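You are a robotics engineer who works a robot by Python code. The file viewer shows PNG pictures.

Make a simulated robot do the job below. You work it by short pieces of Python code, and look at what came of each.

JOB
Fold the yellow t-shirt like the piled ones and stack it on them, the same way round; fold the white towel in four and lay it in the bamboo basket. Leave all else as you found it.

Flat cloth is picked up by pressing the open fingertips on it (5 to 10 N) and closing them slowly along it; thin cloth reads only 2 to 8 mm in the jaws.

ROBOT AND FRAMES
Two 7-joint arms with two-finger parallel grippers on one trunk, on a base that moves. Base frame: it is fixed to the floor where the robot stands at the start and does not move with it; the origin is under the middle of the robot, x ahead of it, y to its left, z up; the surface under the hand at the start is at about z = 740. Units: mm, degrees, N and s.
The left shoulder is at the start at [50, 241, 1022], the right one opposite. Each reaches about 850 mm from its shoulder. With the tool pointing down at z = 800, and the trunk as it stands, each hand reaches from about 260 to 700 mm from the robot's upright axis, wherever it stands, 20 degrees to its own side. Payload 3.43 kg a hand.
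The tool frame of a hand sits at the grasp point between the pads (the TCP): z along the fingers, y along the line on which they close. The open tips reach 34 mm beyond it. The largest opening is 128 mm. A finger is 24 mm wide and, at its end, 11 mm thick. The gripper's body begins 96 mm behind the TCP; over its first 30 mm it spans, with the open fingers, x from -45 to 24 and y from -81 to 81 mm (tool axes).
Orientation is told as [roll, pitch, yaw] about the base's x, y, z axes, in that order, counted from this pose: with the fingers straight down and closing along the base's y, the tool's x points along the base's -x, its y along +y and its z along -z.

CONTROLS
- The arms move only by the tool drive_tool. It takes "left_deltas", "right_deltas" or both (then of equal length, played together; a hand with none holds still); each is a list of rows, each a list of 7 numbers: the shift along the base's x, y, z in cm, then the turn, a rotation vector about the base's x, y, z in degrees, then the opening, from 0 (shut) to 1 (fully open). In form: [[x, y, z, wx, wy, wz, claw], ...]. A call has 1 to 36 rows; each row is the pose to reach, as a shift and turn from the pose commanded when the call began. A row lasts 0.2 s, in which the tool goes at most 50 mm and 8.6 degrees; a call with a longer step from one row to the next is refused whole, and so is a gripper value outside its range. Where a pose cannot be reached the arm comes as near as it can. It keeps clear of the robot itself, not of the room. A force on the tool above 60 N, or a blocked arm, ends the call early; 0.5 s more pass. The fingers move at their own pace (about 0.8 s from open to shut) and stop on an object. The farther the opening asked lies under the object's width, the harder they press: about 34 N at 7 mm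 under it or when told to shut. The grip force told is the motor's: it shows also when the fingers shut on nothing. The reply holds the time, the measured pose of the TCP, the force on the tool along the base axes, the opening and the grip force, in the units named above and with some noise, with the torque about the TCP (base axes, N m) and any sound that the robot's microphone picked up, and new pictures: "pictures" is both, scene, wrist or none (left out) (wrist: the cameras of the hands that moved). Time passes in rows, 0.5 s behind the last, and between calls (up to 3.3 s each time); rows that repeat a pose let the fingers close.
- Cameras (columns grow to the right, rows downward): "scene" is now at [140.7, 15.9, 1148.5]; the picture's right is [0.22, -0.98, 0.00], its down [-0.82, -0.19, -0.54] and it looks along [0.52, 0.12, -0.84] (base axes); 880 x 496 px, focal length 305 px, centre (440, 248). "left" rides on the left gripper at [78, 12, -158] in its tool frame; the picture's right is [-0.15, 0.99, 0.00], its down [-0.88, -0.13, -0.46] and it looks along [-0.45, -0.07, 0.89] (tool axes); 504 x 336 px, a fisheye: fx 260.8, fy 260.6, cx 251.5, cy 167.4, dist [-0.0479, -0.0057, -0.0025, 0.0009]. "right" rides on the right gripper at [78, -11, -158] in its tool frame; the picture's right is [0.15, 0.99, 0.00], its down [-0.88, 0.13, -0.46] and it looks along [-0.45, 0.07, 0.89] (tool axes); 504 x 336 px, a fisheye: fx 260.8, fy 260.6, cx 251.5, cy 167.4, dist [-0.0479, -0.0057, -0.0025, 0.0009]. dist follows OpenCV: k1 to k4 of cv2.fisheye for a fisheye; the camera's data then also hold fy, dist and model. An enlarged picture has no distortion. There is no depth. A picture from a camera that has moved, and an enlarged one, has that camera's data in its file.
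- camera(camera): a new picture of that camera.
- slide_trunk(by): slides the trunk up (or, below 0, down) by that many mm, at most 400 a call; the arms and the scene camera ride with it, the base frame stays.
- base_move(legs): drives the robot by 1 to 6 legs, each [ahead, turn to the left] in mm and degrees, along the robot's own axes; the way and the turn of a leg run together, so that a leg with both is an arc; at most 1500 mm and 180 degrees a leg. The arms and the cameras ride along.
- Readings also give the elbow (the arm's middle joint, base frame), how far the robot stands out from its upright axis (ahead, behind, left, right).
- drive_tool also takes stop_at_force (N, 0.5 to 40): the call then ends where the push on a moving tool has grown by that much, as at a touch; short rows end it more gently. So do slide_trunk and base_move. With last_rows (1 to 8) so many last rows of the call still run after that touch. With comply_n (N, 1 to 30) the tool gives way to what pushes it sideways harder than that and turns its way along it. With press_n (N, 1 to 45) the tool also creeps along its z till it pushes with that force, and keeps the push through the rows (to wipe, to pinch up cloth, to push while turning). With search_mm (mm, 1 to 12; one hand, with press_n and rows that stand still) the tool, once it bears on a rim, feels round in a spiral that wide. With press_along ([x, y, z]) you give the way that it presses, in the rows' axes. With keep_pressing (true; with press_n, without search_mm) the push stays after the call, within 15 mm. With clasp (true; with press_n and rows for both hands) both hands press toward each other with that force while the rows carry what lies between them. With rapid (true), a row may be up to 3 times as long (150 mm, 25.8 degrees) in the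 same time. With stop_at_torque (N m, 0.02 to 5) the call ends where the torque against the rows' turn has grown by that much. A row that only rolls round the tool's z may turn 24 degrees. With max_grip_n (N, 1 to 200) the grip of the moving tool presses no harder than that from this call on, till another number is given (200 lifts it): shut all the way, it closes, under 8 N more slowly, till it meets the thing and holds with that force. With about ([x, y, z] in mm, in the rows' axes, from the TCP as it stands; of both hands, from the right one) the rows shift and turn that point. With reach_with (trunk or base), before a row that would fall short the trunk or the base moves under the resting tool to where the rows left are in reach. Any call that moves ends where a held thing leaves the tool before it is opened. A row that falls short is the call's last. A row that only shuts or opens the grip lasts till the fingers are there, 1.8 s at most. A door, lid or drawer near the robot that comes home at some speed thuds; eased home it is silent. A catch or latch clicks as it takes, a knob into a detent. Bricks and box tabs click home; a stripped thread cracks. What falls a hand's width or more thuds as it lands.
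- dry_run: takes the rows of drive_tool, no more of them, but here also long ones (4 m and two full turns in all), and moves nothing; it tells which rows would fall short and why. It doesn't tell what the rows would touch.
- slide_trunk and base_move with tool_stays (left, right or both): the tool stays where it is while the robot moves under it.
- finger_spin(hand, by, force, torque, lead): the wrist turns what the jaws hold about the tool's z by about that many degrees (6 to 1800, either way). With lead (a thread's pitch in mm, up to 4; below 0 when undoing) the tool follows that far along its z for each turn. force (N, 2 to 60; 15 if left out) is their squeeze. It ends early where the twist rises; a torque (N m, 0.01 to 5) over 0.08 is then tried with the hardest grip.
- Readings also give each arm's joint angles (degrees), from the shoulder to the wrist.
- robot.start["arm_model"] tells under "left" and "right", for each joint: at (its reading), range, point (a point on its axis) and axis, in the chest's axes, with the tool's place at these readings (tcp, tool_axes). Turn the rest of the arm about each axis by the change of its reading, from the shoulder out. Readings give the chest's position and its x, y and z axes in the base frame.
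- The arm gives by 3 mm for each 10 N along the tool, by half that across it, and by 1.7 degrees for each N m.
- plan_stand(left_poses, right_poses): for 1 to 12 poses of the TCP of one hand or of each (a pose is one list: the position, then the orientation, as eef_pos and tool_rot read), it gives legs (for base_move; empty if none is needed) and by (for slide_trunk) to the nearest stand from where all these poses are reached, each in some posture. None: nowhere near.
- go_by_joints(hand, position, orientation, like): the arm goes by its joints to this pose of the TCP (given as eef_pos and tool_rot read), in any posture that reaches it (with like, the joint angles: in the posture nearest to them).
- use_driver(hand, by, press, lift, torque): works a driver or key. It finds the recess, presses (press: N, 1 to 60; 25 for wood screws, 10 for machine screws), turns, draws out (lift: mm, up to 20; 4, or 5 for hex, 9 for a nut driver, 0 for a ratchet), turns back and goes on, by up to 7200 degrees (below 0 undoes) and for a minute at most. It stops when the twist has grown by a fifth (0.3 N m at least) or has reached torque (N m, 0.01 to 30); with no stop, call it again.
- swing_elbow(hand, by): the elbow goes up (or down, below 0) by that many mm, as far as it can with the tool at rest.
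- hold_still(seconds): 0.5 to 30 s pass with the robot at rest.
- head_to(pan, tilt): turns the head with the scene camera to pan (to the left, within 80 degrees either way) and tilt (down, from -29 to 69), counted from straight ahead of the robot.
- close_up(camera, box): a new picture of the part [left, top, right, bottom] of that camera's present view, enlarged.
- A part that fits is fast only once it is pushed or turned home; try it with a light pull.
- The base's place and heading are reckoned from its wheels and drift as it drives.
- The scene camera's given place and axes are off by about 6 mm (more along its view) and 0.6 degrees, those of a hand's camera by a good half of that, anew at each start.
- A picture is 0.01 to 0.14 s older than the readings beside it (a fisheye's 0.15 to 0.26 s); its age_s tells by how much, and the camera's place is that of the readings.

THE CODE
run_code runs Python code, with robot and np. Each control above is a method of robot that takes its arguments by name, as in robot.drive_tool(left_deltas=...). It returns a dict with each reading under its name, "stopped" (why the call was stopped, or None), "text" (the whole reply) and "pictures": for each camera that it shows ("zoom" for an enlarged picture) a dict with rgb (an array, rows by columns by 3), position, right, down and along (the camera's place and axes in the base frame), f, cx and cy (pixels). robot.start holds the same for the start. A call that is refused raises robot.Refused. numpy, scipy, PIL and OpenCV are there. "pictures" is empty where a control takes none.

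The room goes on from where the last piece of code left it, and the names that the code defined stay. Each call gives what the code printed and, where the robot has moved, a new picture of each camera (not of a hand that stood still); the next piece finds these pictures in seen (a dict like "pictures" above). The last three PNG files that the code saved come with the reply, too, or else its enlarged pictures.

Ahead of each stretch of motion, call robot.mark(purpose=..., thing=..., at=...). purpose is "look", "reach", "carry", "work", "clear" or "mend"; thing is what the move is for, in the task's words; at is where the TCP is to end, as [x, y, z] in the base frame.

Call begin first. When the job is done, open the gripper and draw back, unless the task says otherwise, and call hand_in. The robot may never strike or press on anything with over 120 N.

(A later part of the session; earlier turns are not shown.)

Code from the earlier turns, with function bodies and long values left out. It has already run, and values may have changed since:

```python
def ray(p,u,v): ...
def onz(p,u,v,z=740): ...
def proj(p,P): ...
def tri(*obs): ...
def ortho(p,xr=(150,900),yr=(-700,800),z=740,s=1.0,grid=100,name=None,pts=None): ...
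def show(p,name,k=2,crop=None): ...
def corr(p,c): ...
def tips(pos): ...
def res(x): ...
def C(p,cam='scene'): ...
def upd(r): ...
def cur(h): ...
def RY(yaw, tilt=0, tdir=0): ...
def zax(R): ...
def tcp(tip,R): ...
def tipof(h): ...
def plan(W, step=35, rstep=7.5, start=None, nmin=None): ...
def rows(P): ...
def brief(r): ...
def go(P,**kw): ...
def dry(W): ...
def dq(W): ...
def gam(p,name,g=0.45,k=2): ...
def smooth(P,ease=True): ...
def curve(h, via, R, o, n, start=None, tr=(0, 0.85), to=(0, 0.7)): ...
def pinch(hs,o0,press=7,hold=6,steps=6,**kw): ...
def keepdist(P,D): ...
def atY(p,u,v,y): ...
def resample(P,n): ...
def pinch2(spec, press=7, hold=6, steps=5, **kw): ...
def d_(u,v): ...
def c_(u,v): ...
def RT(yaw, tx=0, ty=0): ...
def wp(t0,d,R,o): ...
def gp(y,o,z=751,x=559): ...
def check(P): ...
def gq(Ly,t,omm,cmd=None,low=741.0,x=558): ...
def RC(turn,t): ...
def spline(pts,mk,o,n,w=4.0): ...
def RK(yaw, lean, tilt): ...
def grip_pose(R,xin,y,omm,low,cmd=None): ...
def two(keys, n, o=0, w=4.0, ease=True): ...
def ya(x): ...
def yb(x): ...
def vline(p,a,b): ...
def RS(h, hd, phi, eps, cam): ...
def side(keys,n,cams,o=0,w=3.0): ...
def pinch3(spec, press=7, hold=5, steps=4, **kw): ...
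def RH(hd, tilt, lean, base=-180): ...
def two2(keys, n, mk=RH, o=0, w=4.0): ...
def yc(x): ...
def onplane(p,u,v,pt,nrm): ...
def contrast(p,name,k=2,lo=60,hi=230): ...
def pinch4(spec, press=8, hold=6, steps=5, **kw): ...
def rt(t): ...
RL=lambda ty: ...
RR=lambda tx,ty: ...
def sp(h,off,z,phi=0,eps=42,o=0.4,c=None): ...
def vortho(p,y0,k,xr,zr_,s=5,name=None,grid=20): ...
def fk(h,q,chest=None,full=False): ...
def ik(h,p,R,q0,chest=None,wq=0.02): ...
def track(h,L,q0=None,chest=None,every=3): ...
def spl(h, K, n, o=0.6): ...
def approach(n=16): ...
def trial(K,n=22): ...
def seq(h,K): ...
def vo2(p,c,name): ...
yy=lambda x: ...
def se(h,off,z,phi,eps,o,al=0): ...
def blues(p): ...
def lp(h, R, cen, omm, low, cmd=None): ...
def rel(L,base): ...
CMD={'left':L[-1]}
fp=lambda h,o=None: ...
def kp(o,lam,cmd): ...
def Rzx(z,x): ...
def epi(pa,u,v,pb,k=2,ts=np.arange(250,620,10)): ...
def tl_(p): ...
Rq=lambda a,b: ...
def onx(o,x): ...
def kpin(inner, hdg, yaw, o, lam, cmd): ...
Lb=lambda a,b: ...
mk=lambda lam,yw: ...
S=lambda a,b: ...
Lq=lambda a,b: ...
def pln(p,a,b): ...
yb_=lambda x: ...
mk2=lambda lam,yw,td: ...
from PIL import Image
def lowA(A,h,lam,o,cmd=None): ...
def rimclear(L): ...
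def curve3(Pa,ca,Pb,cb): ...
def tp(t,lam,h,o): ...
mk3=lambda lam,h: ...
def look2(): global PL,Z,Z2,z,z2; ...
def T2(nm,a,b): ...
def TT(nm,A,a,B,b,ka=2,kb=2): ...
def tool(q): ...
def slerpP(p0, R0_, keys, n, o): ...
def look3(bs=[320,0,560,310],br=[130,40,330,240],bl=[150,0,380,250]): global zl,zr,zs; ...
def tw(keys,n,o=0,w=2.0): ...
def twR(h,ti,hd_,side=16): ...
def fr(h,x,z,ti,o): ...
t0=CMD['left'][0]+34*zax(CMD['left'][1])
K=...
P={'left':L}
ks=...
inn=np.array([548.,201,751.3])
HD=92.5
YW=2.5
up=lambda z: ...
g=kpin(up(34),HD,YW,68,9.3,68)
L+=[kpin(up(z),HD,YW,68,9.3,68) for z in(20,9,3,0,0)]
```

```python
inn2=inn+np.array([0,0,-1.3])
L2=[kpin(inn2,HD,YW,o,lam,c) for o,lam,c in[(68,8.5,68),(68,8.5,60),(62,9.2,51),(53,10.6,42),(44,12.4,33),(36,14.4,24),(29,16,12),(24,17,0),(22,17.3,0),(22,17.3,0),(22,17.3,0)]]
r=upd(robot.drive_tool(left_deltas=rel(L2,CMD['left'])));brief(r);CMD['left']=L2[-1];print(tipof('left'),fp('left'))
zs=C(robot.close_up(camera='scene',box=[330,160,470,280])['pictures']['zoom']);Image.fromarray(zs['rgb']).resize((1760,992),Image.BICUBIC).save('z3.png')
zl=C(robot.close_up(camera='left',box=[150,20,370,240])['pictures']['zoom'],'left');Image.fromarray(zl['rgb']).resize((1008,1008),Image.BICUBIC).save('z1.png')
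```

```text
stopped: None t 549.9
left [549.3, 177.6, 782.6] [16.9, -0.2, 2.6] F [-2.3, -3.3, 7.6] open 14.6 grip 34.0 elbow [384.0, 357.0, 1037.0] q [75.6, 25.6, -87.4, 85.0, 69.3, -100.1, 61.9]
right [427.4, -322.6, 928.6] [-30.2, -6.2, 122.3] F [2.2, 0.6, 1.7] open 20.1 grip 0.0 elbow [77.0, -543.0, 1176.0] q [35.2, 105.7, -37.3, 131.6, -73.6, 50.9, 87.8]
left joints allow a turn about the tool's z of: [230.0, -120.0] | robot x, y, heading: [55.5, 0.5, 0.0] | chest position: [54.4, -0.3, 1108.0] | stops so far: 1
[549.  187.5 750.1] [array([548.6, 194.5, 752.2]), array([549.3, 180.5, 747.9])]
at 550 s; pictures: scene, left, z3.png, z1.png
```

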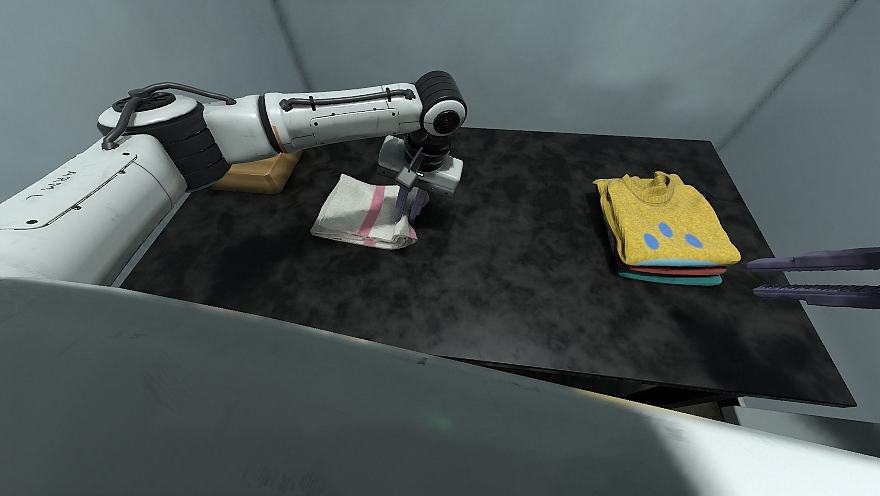

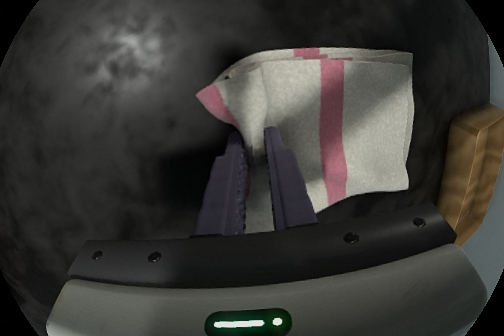

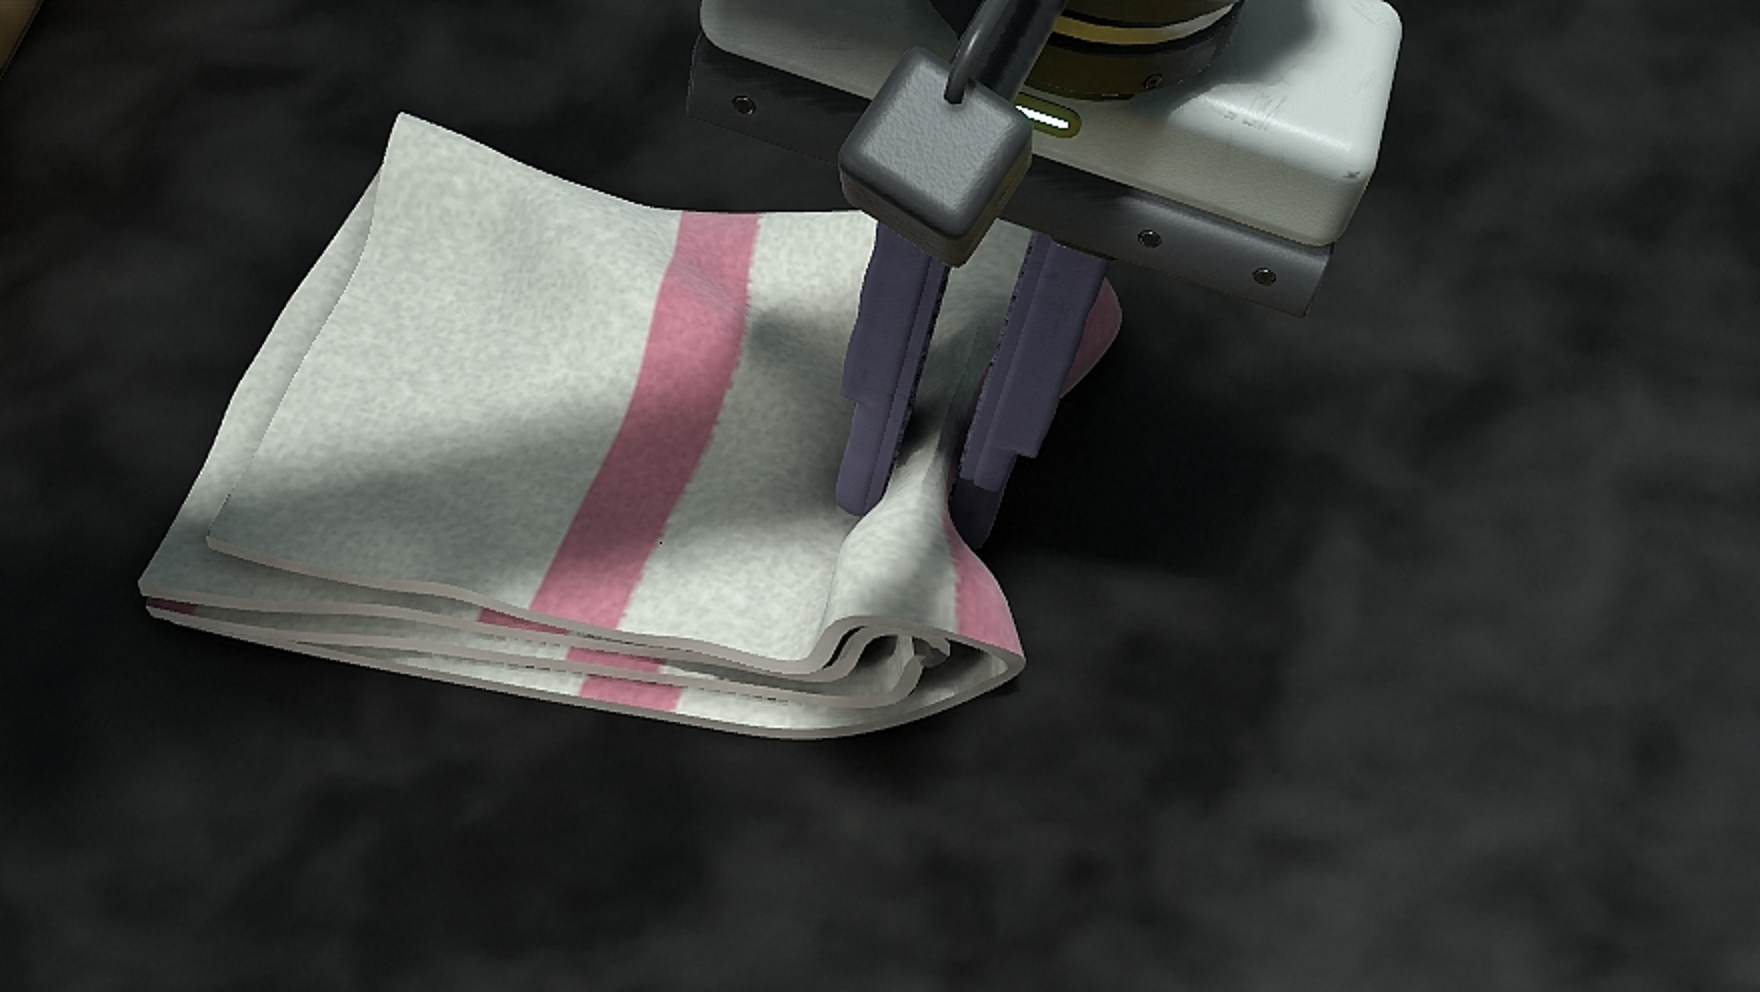

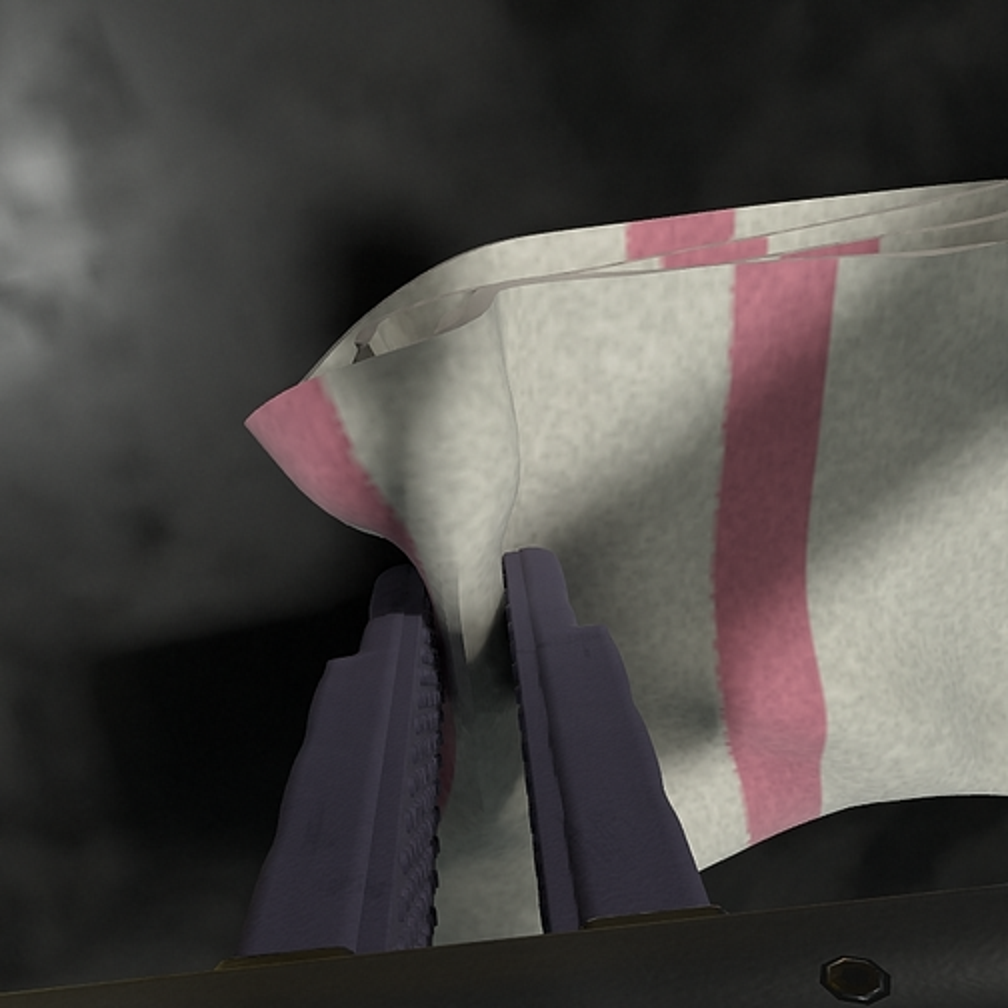

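```python
t0=CMD['left'][0]+34*zax(CMD['left'][1])
K=[(tuple(t0),17.3,2.5,92.5),((550,208,812),15,2.5,92.5),((553,258,892),12,4,90),((563,335,968),12,14,78),((605,435,1002),20,46,45),((690,540,1003),38,82,19),((765,592,992),52,95,10)]
L=spline(K,mk2,0,33,w=1.2)
if check({'left':L}):
    robot.mark(purpose='carry',thing='white towel',at=[620.,586.,800.])
    r=upd(robot.drive_tool(left_deltas=rel(L,CMD['left'])));brief(r);CMD['left']=L[-1]
```

```text
left 33 max step 22.9 max turn 8.2
every row is in reach
stopped: None t 557.2
left [738.2, 586.8, 1012.6] [-51.9, -4.0, 97.2] F [-3.4, 1.4, 1.2] open 13.1 grip 30.0 elbow [261.0, 510.0, 1113.0] q [90.8, 63.5, -80.4, 59.2, 78.9, -47.3, 92.6]
right [428.0, -322.3, 928.4] [-30.1, -6.2, 122.3] F [1.7, 0.5, 1.0] open 20.1 grip 0.0 elbow [76.0, -543.0, 1175.0] q [35.3, 105.7, -37.1, 131.6, -73.4, 51.0, 87.7]
left joints allow a turn about the tool's z of: [260.0, -80.0] | robot x, y, heading: [55.5, 0.5, 0.0] | chest position: [55.2, 0.1, 1107.0] | stops so far: 1
at 557 s; pictures: scene, left
```

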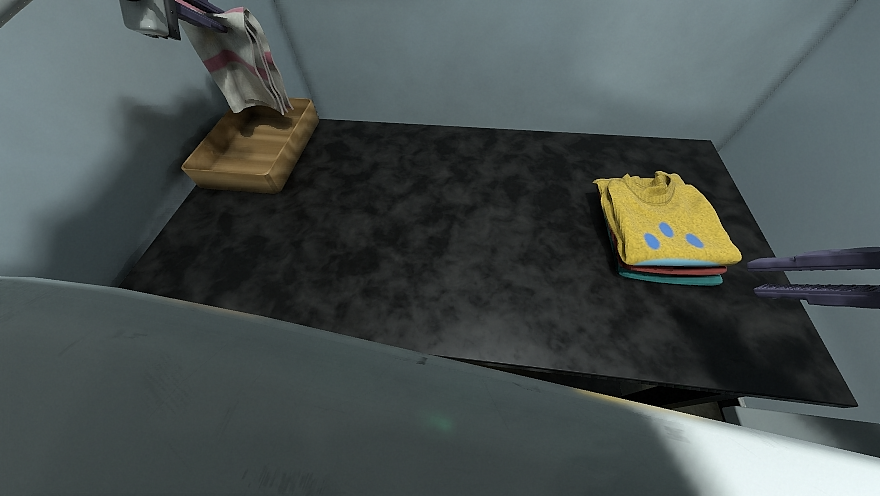

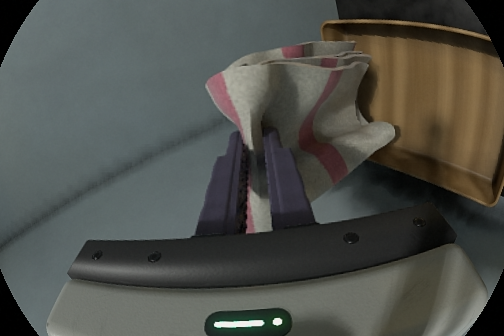

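```python
z=robot.close_up(camera='scene',box=[170,0,340,150])['pictures']['zoom'];Z=C(z)
Image.fromarray(z['rgb']).resize((1760,992),Image.BICUBIC).save('z.png')
z2=robot.close_up(camera='left',box=[150,0,410,260])['pictures']['zoom'];Z2=C(z2,'left')
Image.fromarray(z2['rgb']).resize((1008,1008),Image.BICUBIC).save('z2.png')
print(tipof('left'))
```

```text
[764.6 591.6 991.7]
at 559 s; pictures: z.png, z2.png
```

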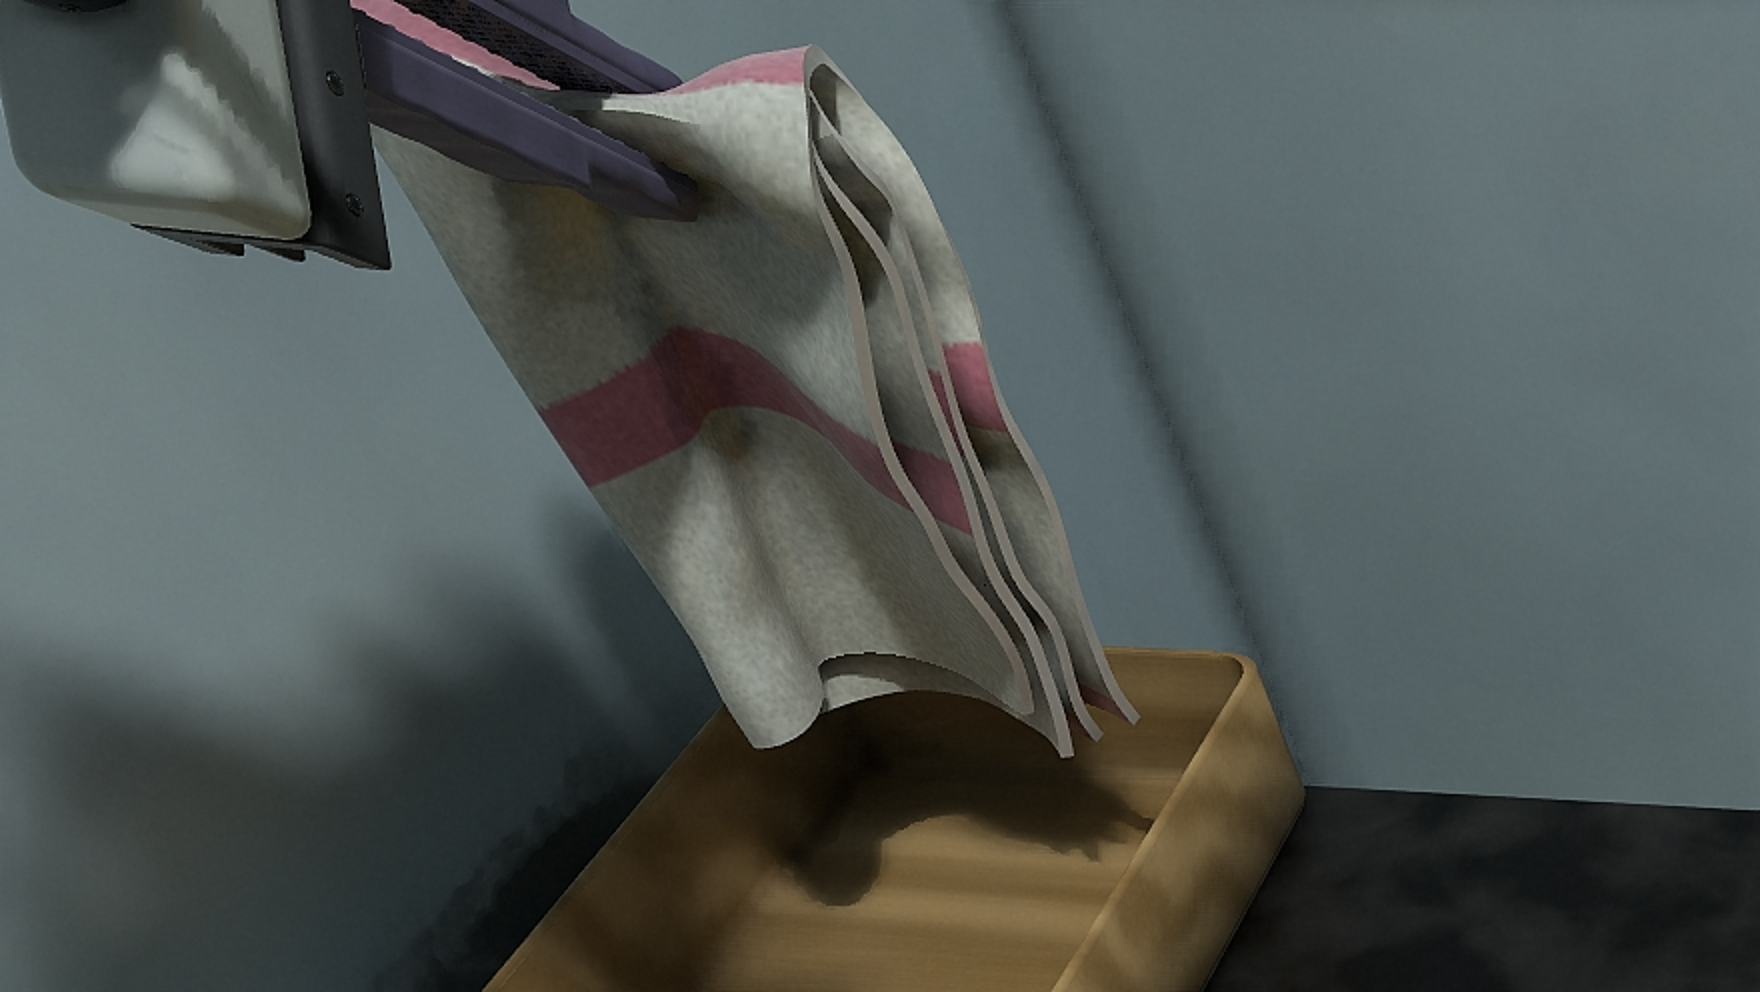

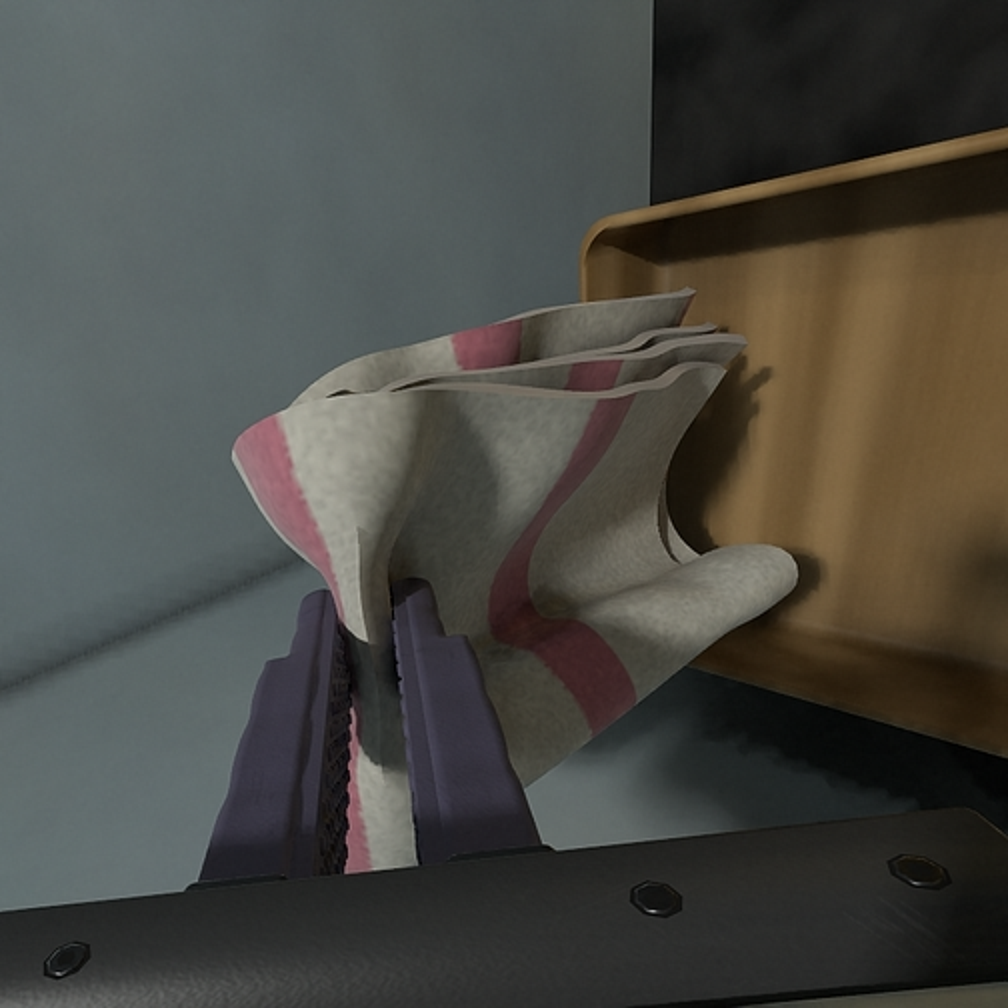

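```python
T2('L4 corner',(1030,712),(725,368));T2('L3 corner',(1068,755),(745,343));T2('L2',(1098,740),(720,327));T2('L1',(1137,722),(693,290))
T2('lobe tip',(765,748),(797,575));T2('lobe inner',(820,690),(720,550));T2('U bottom L4',(850,655),(667,520));T2('U L4 mid',(930,662),(675,455))
T2('stripe left low',(590,487),(636,703));T2('stripe left up',(540,410),(596,735));T2('stripe mid up',(680,328),(490,620));T2('stripe mid low',(715,410),(535,610))
T2('stripe right L4 up',(885,452),(600,397));T2('F2 right',(812,45),(236,450))
```

```text
L4 corner (array([760.2, 559.7, 815.1]), [2.8, 2.8])
L3 corner (array([762.9, 555. , 796.9]), [2.6, 2.6])
L2 (array([774.7, 550. , 795.6]), [3.0, 3.0])
L1 (array([785.7, 537.5, 797.9]), [1.9, 1.9])
lobe tip (array([712.8, 629. , 824.7]), [0.4, 0.4])
lobe inner (array([742.3, 624.5, 828.2]), [1.4, 1.4])
U bottom L4 (array([761.4, 618. , 832.1]), [2.2, 2.2])
U L4 mid (array([764.4, 590.9, 829.9]), [0.4, 0.4])
stripe left low (array([726.7, 650. , 904.9]), [1.3, 1.3])
stripe left up (array([726.5, 650. , 928.5]), [1.4, 1.4])
stripe mid up (array([763.5, 615.7, 938.5]), [0.7, 0.7])
stripe mid low (array([766.6, 624.5, 911.4]), [0.1, 0.1])
stripe right L4 up (array([742.2, 544.9, 917.1]), [0.7, 0.7])
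F2 right (array([ 787.6,  541.1, 1007.7]), [0.1, 0.1])
at 559 s; pictures: none, as the robot has not moved
```

```python
K=[((765,592,992),52,95,10),((742,597,975),39,91,14),((714,600,955),24,86,18)]
L=spline(K,mk2,0,9,w=1.5)
if check({'left':L}):
    robot.mark(purpose='carry',thing='white towel',at=[620.,586.,800.])
    r=upd(robot.drive_tool(left_deltas=rel(L+[L[-1]]*2,CMD['left'])));brief(r);CMD['left']=L[-1]
    z=robot.close_up(camera='scene',box=[150,10,340,190])['pictures']['zoom'];Z=C(z)
    Image.fromarray(z['rgb']).resize((1760,992),Image.BICUBIC).save('z.png')
    z2=robot.close_up(camera='left',box=[150,0,410,260])['pictures']['zoom'];Z2=C(z2,'left')
    Image.fromarray(z2['rgb']).resize((1008,1008),Image.BICUBIC).save('z2.png')
```

```text
left 9 max step 6.4 max turn 4.1
every row is in reach
stopped: None t 562.3
left [700.3, 595.7, 986.3] [-22.3, -8.9, 87.7] F [-2.8, 0.6, 1.1] open 12.9 grip 29.9 elbow [344.0, 435.0, 1148.0] q [99.0, 42.2, -82.0, 20.4, 80.8, -77.3, 63.5]
right [427.8, -322.2, 928.6] [-30.1, -6.2, 122.3] F [1.6, 0.5, 1.3] open 20.1 grip 0.0 elbow [76.0, -543.0, 1175.0] q [35.3, 105.7, -37.1, 131.6, -73.4, 51.0, 87.7]
left joints allow a turn about the tool's z of: [230.0, -100.0] | robot x, y, heading: [55.5, 0.5, 0.0] | chest position: [54.9, 0.2, 1107.0] | stops so far: 1
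at 563 s; pictures: scene, left, z.png, z2.png
```

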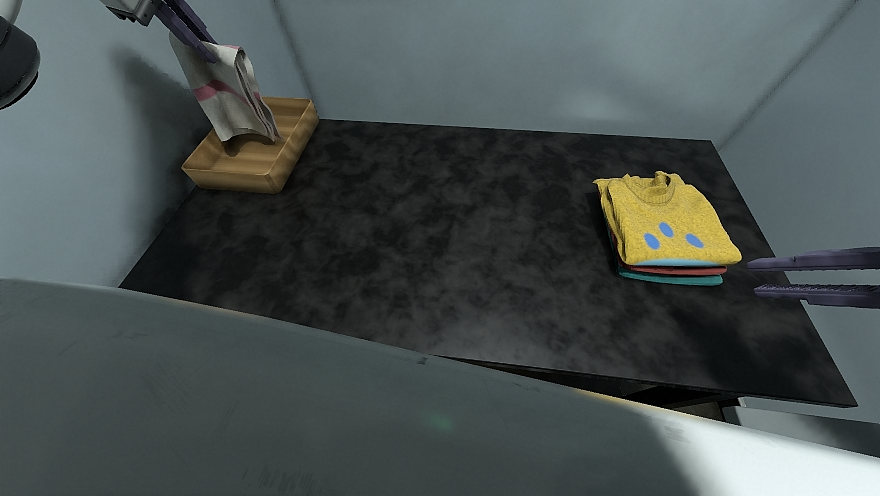

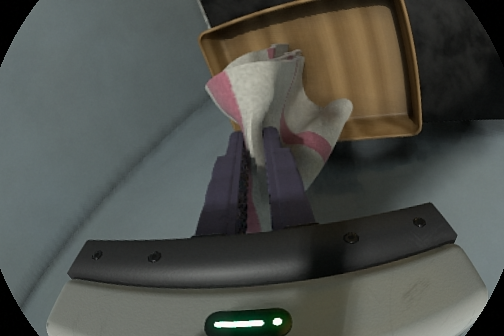

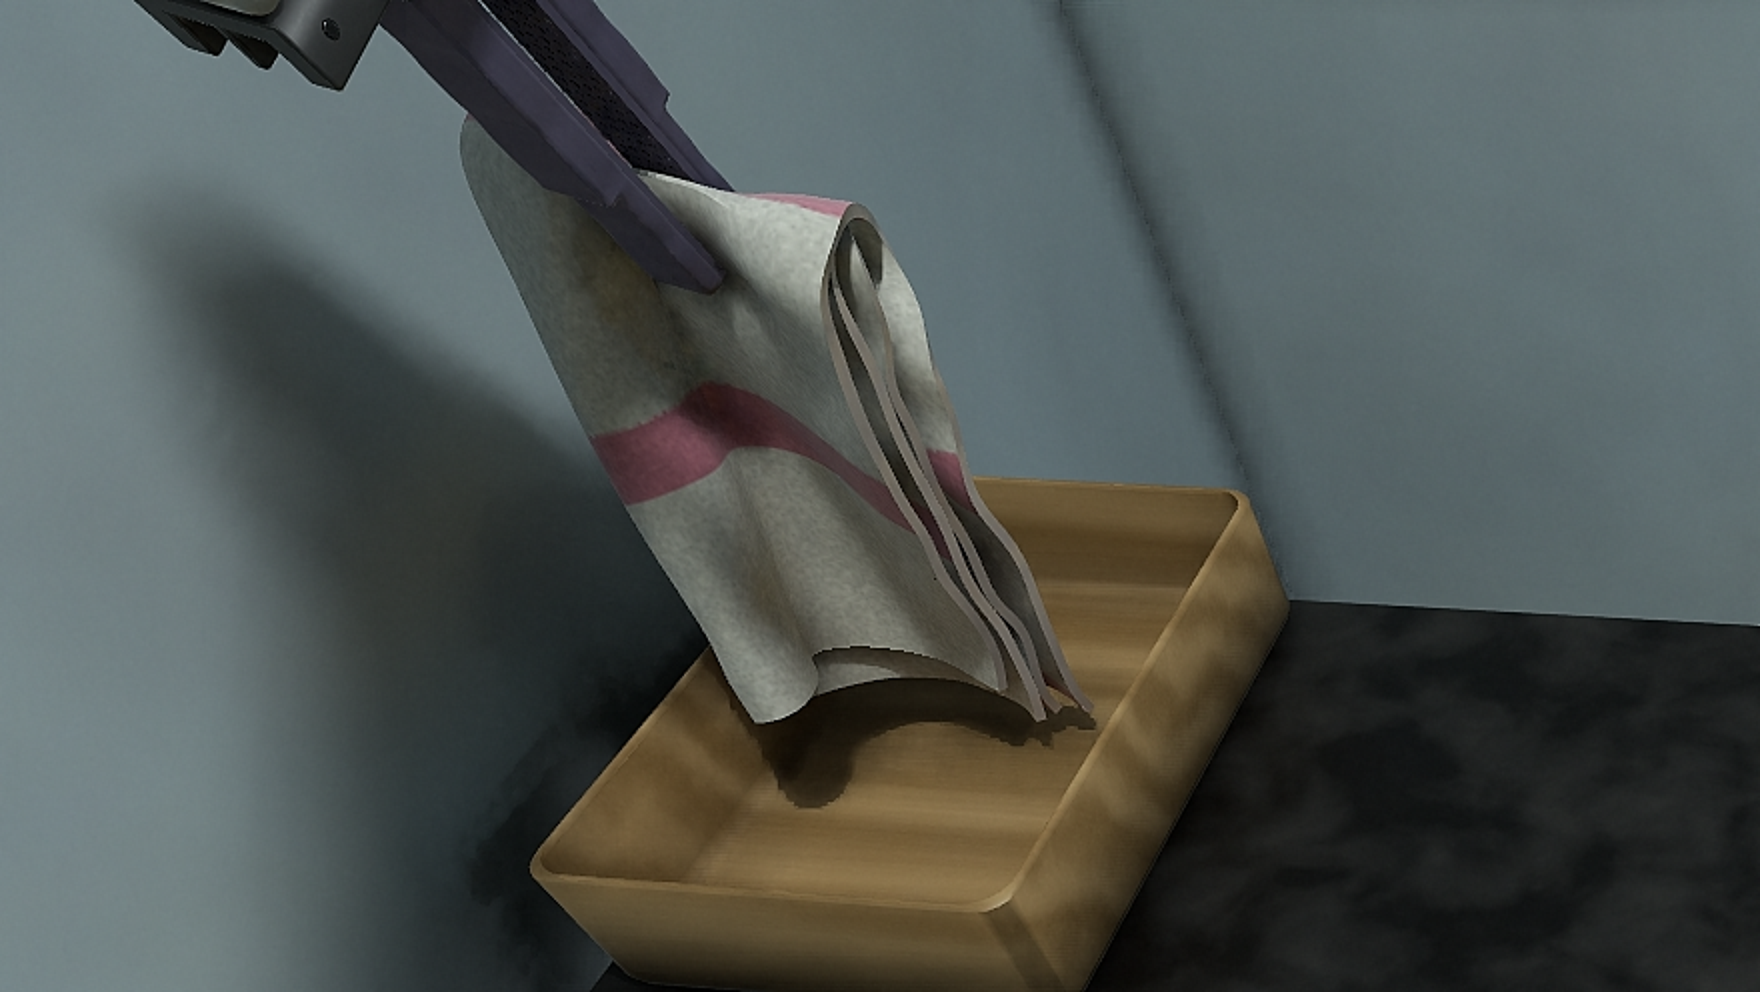

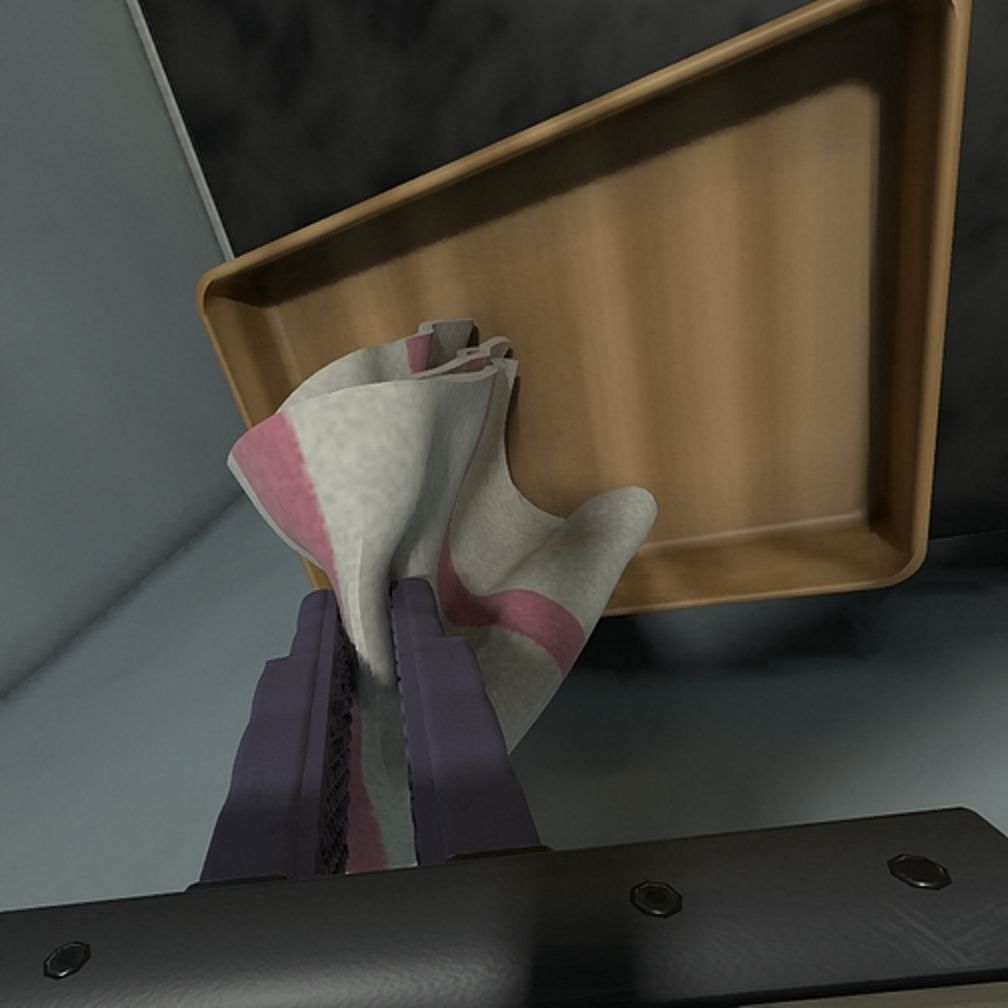

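```python
K=[((714,600,955),24,86,18),((752,610,955),46,82,8),((786,617,947),61,80,-2),((783,616,923),60,80,-2),((764,600,892),55,82,-1),((740,583,862),48,86,1)]
L=spline(K,mk2,0,21,w=1.0)
print(rimclear(L))
if check({'left':L}):
    robot.mark(purpose='carry',thing='white towel',at=[625.,586.,800.])
    r=upd(robot.drive_tool(left_deltas=rel(L,CMD['left'])));brief(r);CMD['left']=L[-1]
    z=robot.close_up(camera='scene',box=[170,40,340,190])['pictures']['zoom'];Z=C(z)
    Image.fromarray(z['rgb']).resize((1760,992),Image.BICUBIC).save('z.png')
    z2=robot.close_up(camera='left',box=[150,0,410,260])['pictures']['zoom'];Z2=C(z2,'left')
    Image.fromarray(z2['rgb']).resize((1008,1008),Image.BICUBIC).save('z2.png')
```

```text
[170. 169. 168. 167. 166. 163. 156. 149. 144. 136. 125. 118. 113. 109. 107. 105. 104. 100.  97.  92.  89.]
left 21 max step 12.1 max turn 6.1
every row is in reach
stopped: None t 568.6
left [713.8, 582.5, 885.0] [-47.8, -3.9, 87.7] F [-2.1, 3.0, 0.8] open 12.5 grip 28.6 elbow [246.0, 516.0, 1075.0] q [76.3, 65.9, -81.0, 57.9, 96.0, -36.6, 72.9]
right [427.8, -322.3, 928.4] [-30.1, -6.3, 122.3] F [2.4, 0.6, 0.9] open 20.1 grip 0.0 elbow [76.0, -543.0, 1175.0] q [35.4, 105.7, -37.1, 131.5, -73.4, 51.1, 87.7]
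left joints allow a turn about the tool's z of: [240.0, -100.0] | robot x, y, heading: [55.5, 0.5, 0.0] | chest position: [55.0, 0.1, 1106.6] | stops so far: 1
at 569 s; pictures: scene, left, z.png, z2.png
```

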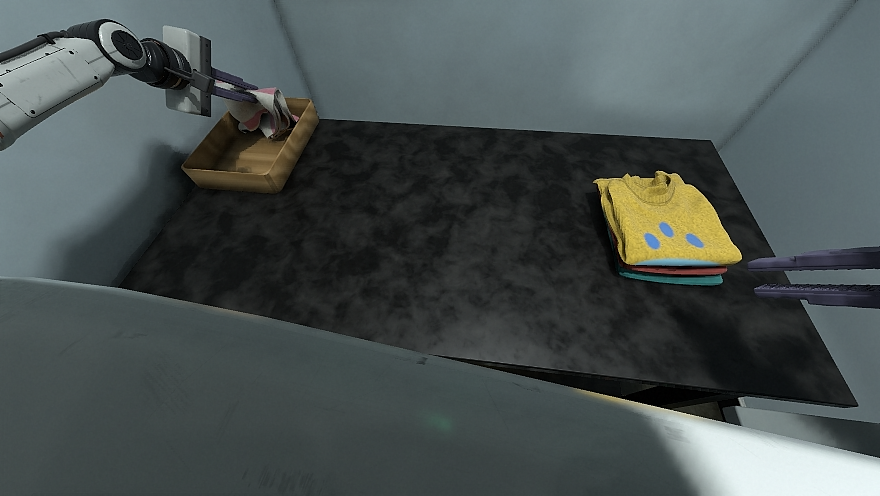

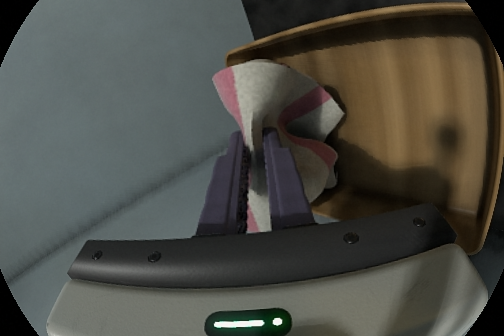

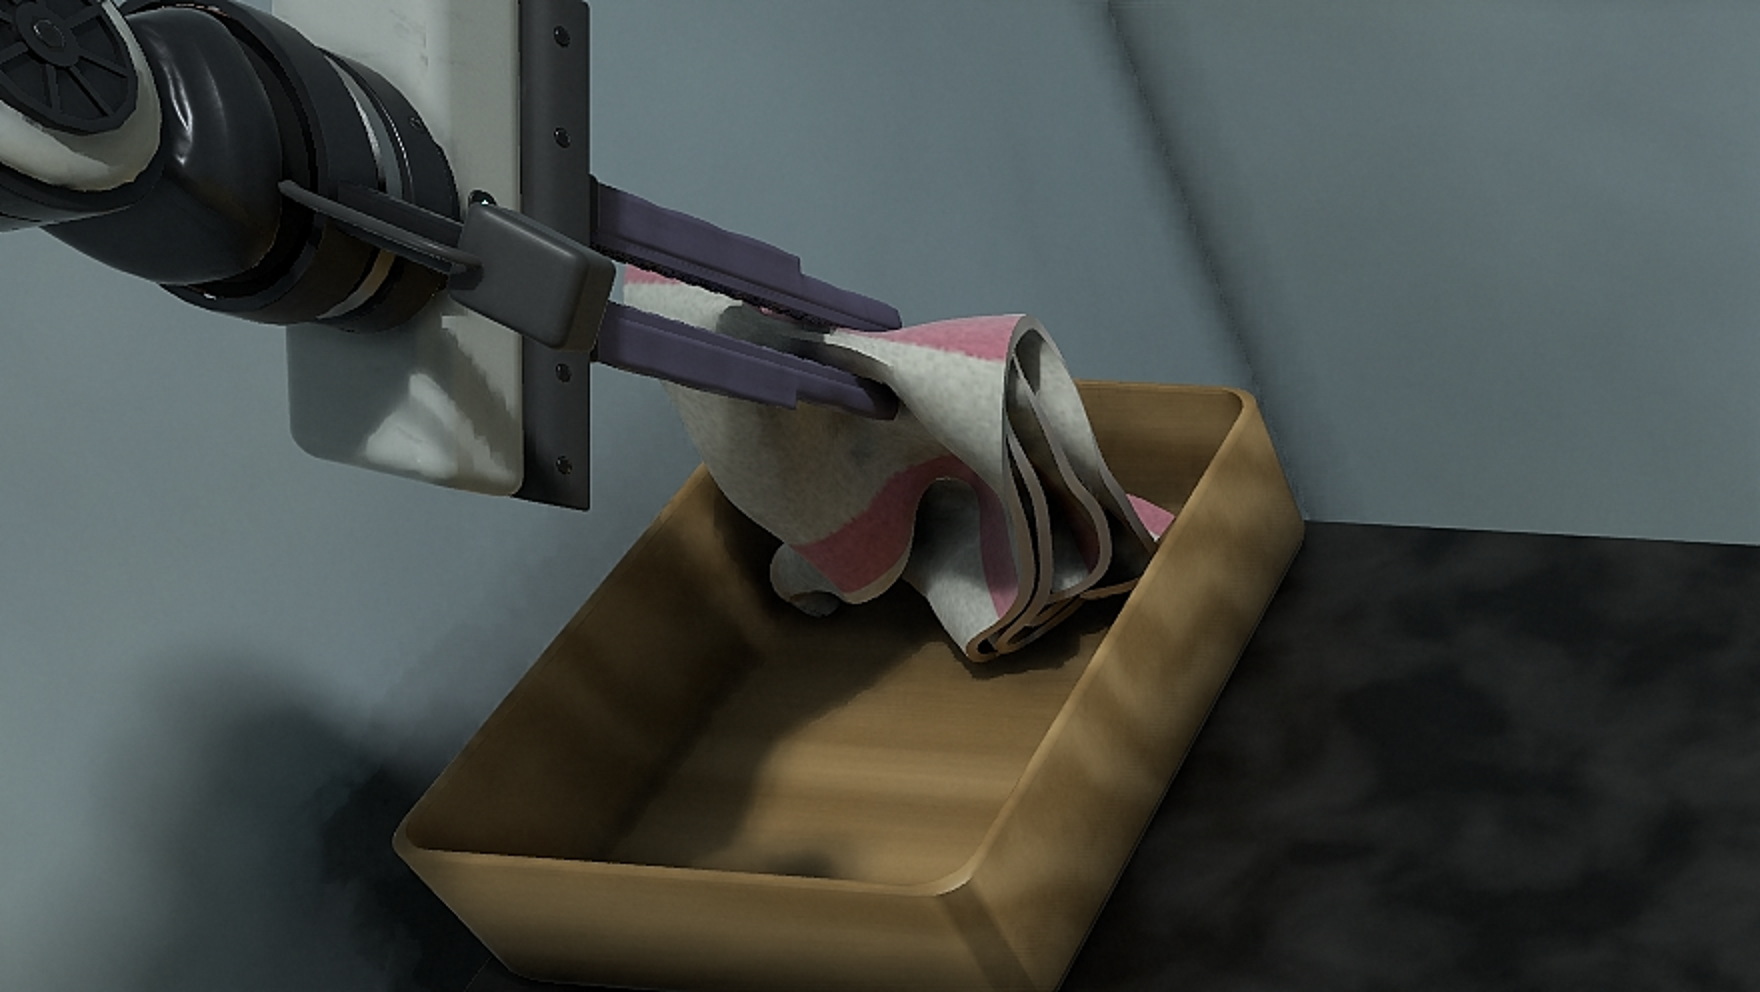

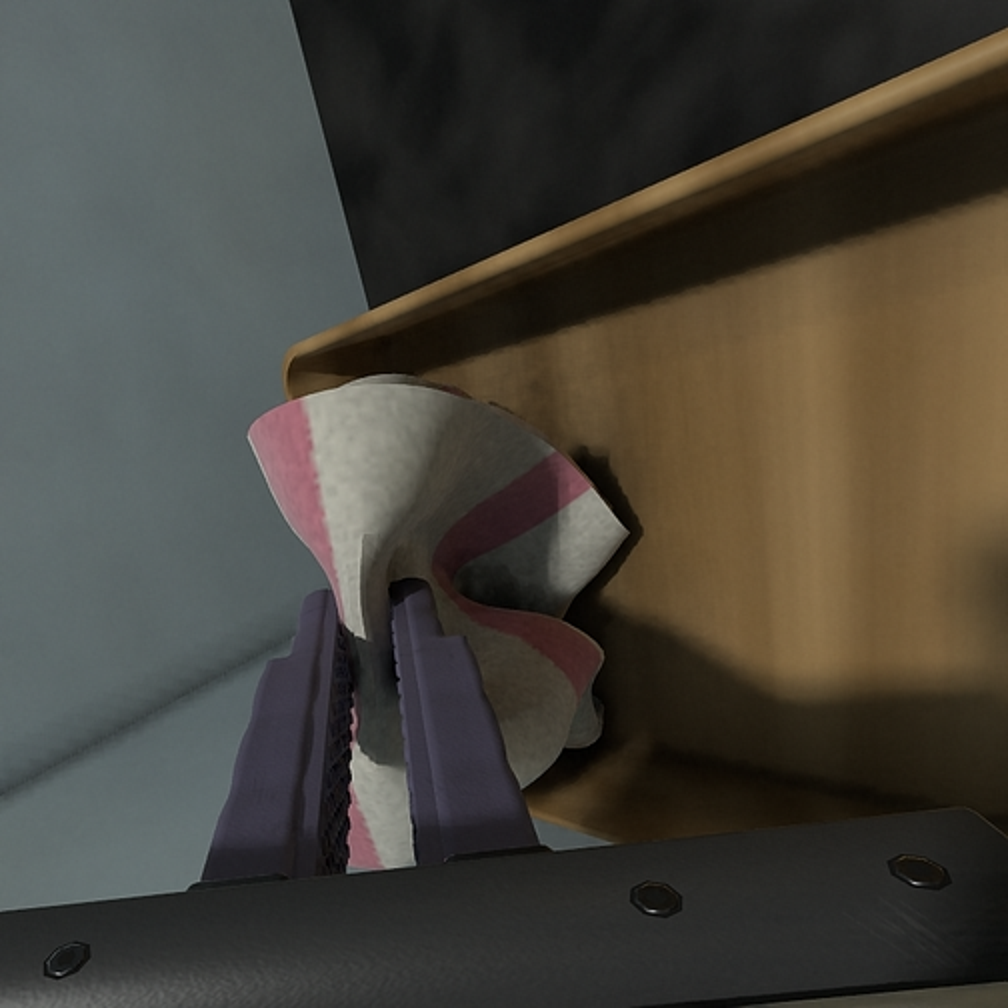

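```python
K=[((740,583,862),48,86,1),((738,590,930),42,84,8),((705,582,1000),30,62,16),((668,571,1010),22,5,28),((675,577,1008),24,-52,25),((722,592,996),40,-81,14),((765,598,978),52,-85,10)]
L=spline(K,mk2,0,36,w=1.6)
print(max(np.degrees((q[1]*CMD['left'][1].inv()).magnitude()) for q in L))
if check({'left':L}):
    robot.mark(purpose='mend',thing='white towel',at=[float(v) for v in L[-1][0]])
    r=upd(robot.drive_tool(left_deltas=rel(L,CMD['left'])));brief(r);CMD['left']=L[-1]
```

```text
174.2184046085635
left 36 max step 16.2 max turn 10.3
every row is in reach
Traceback (most recent call last):
  File "code228", line 6, in <module>
    r=upd(robot.drive_tool(left_deltas=rel(L,CMD['left'])));brief(r);CMD['left']=L[-1]
          ~~~~~~~~~~~~~~~~^^^^^^^^^^^^^^^^^^^^^^^^^^^^^^^^
Refused: row 16 steps farther than a row can; nothing moved
at 569 s; pictures: scene
```

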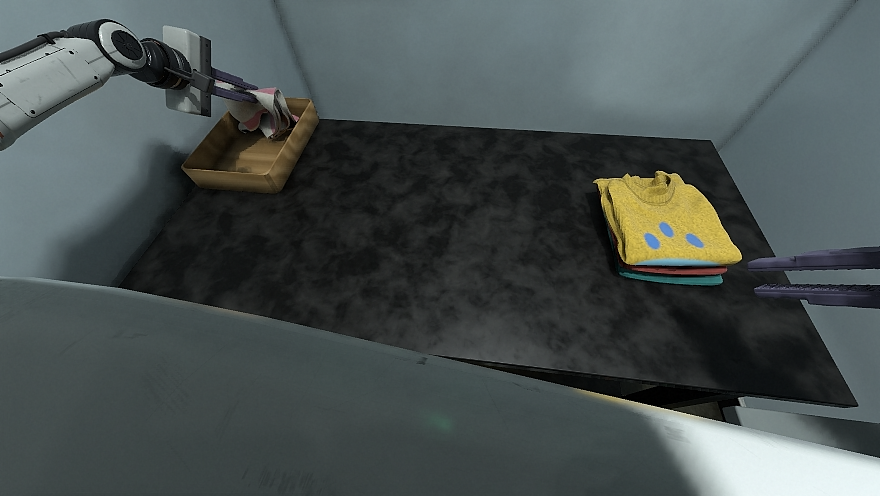

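```python
L=spline(K,mk2,0,36,w=3.2)
LL=[CMD['left']]+L;mt=max(np.degrees((b[1]*a[1].inv()).magnitude()) for a,b in zip(LL,LL[1:]));print(mt)
if mt>8.5:
    D=spline(K,mk2,0,400,w=3.2);D=[CMD['left']]+D
    c=np.r_[0,np.cumsum([max(np.linalg.norm(b[0]-a[0])/22,np.degrees((b[1]*a[1].inv()).magnitude())/7) for a,b in zip(D,D[1:])])];print(c[-1])
    t=np.arange(1,37)/36;e=0.8*t+0.2*(3*t*t-2*t**3)
    L=[D[min(np.searchsorted(c,x*c[-1]),400)] for x in e]
    LL=[CMD['left']]+L;mt=max(np.degrees((b[1]*a[1].inv()).magnitude()) for a,b in zip(LL,LL[1:]));print(mt)
if mt<8.55 and check({'left':L}):
    robot.mark(purpose='mend',thing='white towel',at=[float(v) for v in L[-1][0]])
    r=upd(robot.drive_tool(left_deltas=rel(L,CMD['left'])));brief(r);CMD['left']=L[-1]
```

```text
7.371384534671858
left 36 max step 21.2 max turn 7.4
every row is in reach
stopped: None t 577.0
left [738.0, 593.0, 998.9] [51.9, 3.9, -83.2] F [-3.8, 2.8, 2.0] open 12.2 grip 26.7 elbow [260.0, 510.0, 1114.0] q [91.6, 63.7, -84.8, 58.0, 82.5, -44.1, -89.3]
right [427.9, -322.3, 928.4] [-30.1, -6.2, 122.3] F [2.4, 0.8, 1.0] open 20.1 grip 0.1 elbow [76.0, -543.0, 1176.0] q [35.3, 105.7, -37.2, 131.6, -73.5, 50.9, 87.8]
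left joints allow a turn about the tool's z of: [80.0, -260.0] | robot x, y, heading: [55.5, 0.5, 0.0] | chest position: [55.1, 0.1, 1107.8] | stops so far: 1
at 577 s; pictures: scene, left
```

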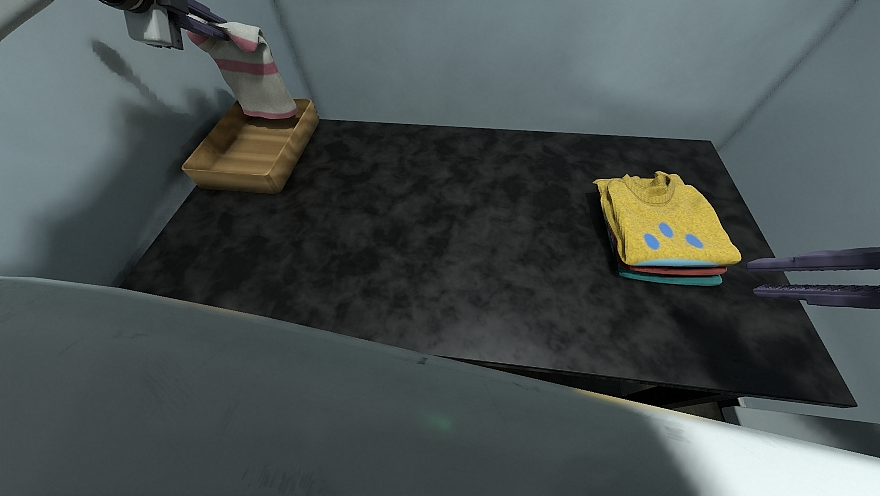

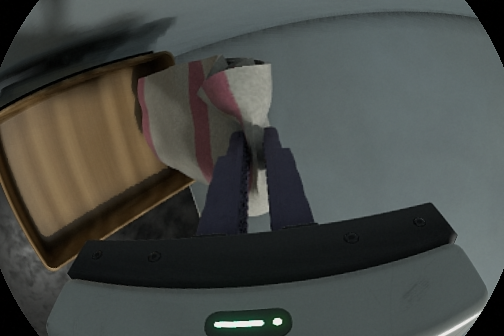

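```python
z=robot.close_up(camera='scene',box=[170,0,340,150])['pictures']['zoom'];Z=C(z)
Image.fromarray(z['rgb']).resize((1760,992),Image.BICUBIC).save('z.png')
z2=robot.close_up(camera='left',box=[90,0,350,260])['pictures']['zoom'];Z2=C(z2,'left')
Image.fromarray(z2['rgb']).resize((1008,1008),Image.BICUBIC).save('z2.png')
print(tipof('left'))
```

```text
[764.4 597.6 978. ]
at 578 s; pictures: z.png, z2.png
```

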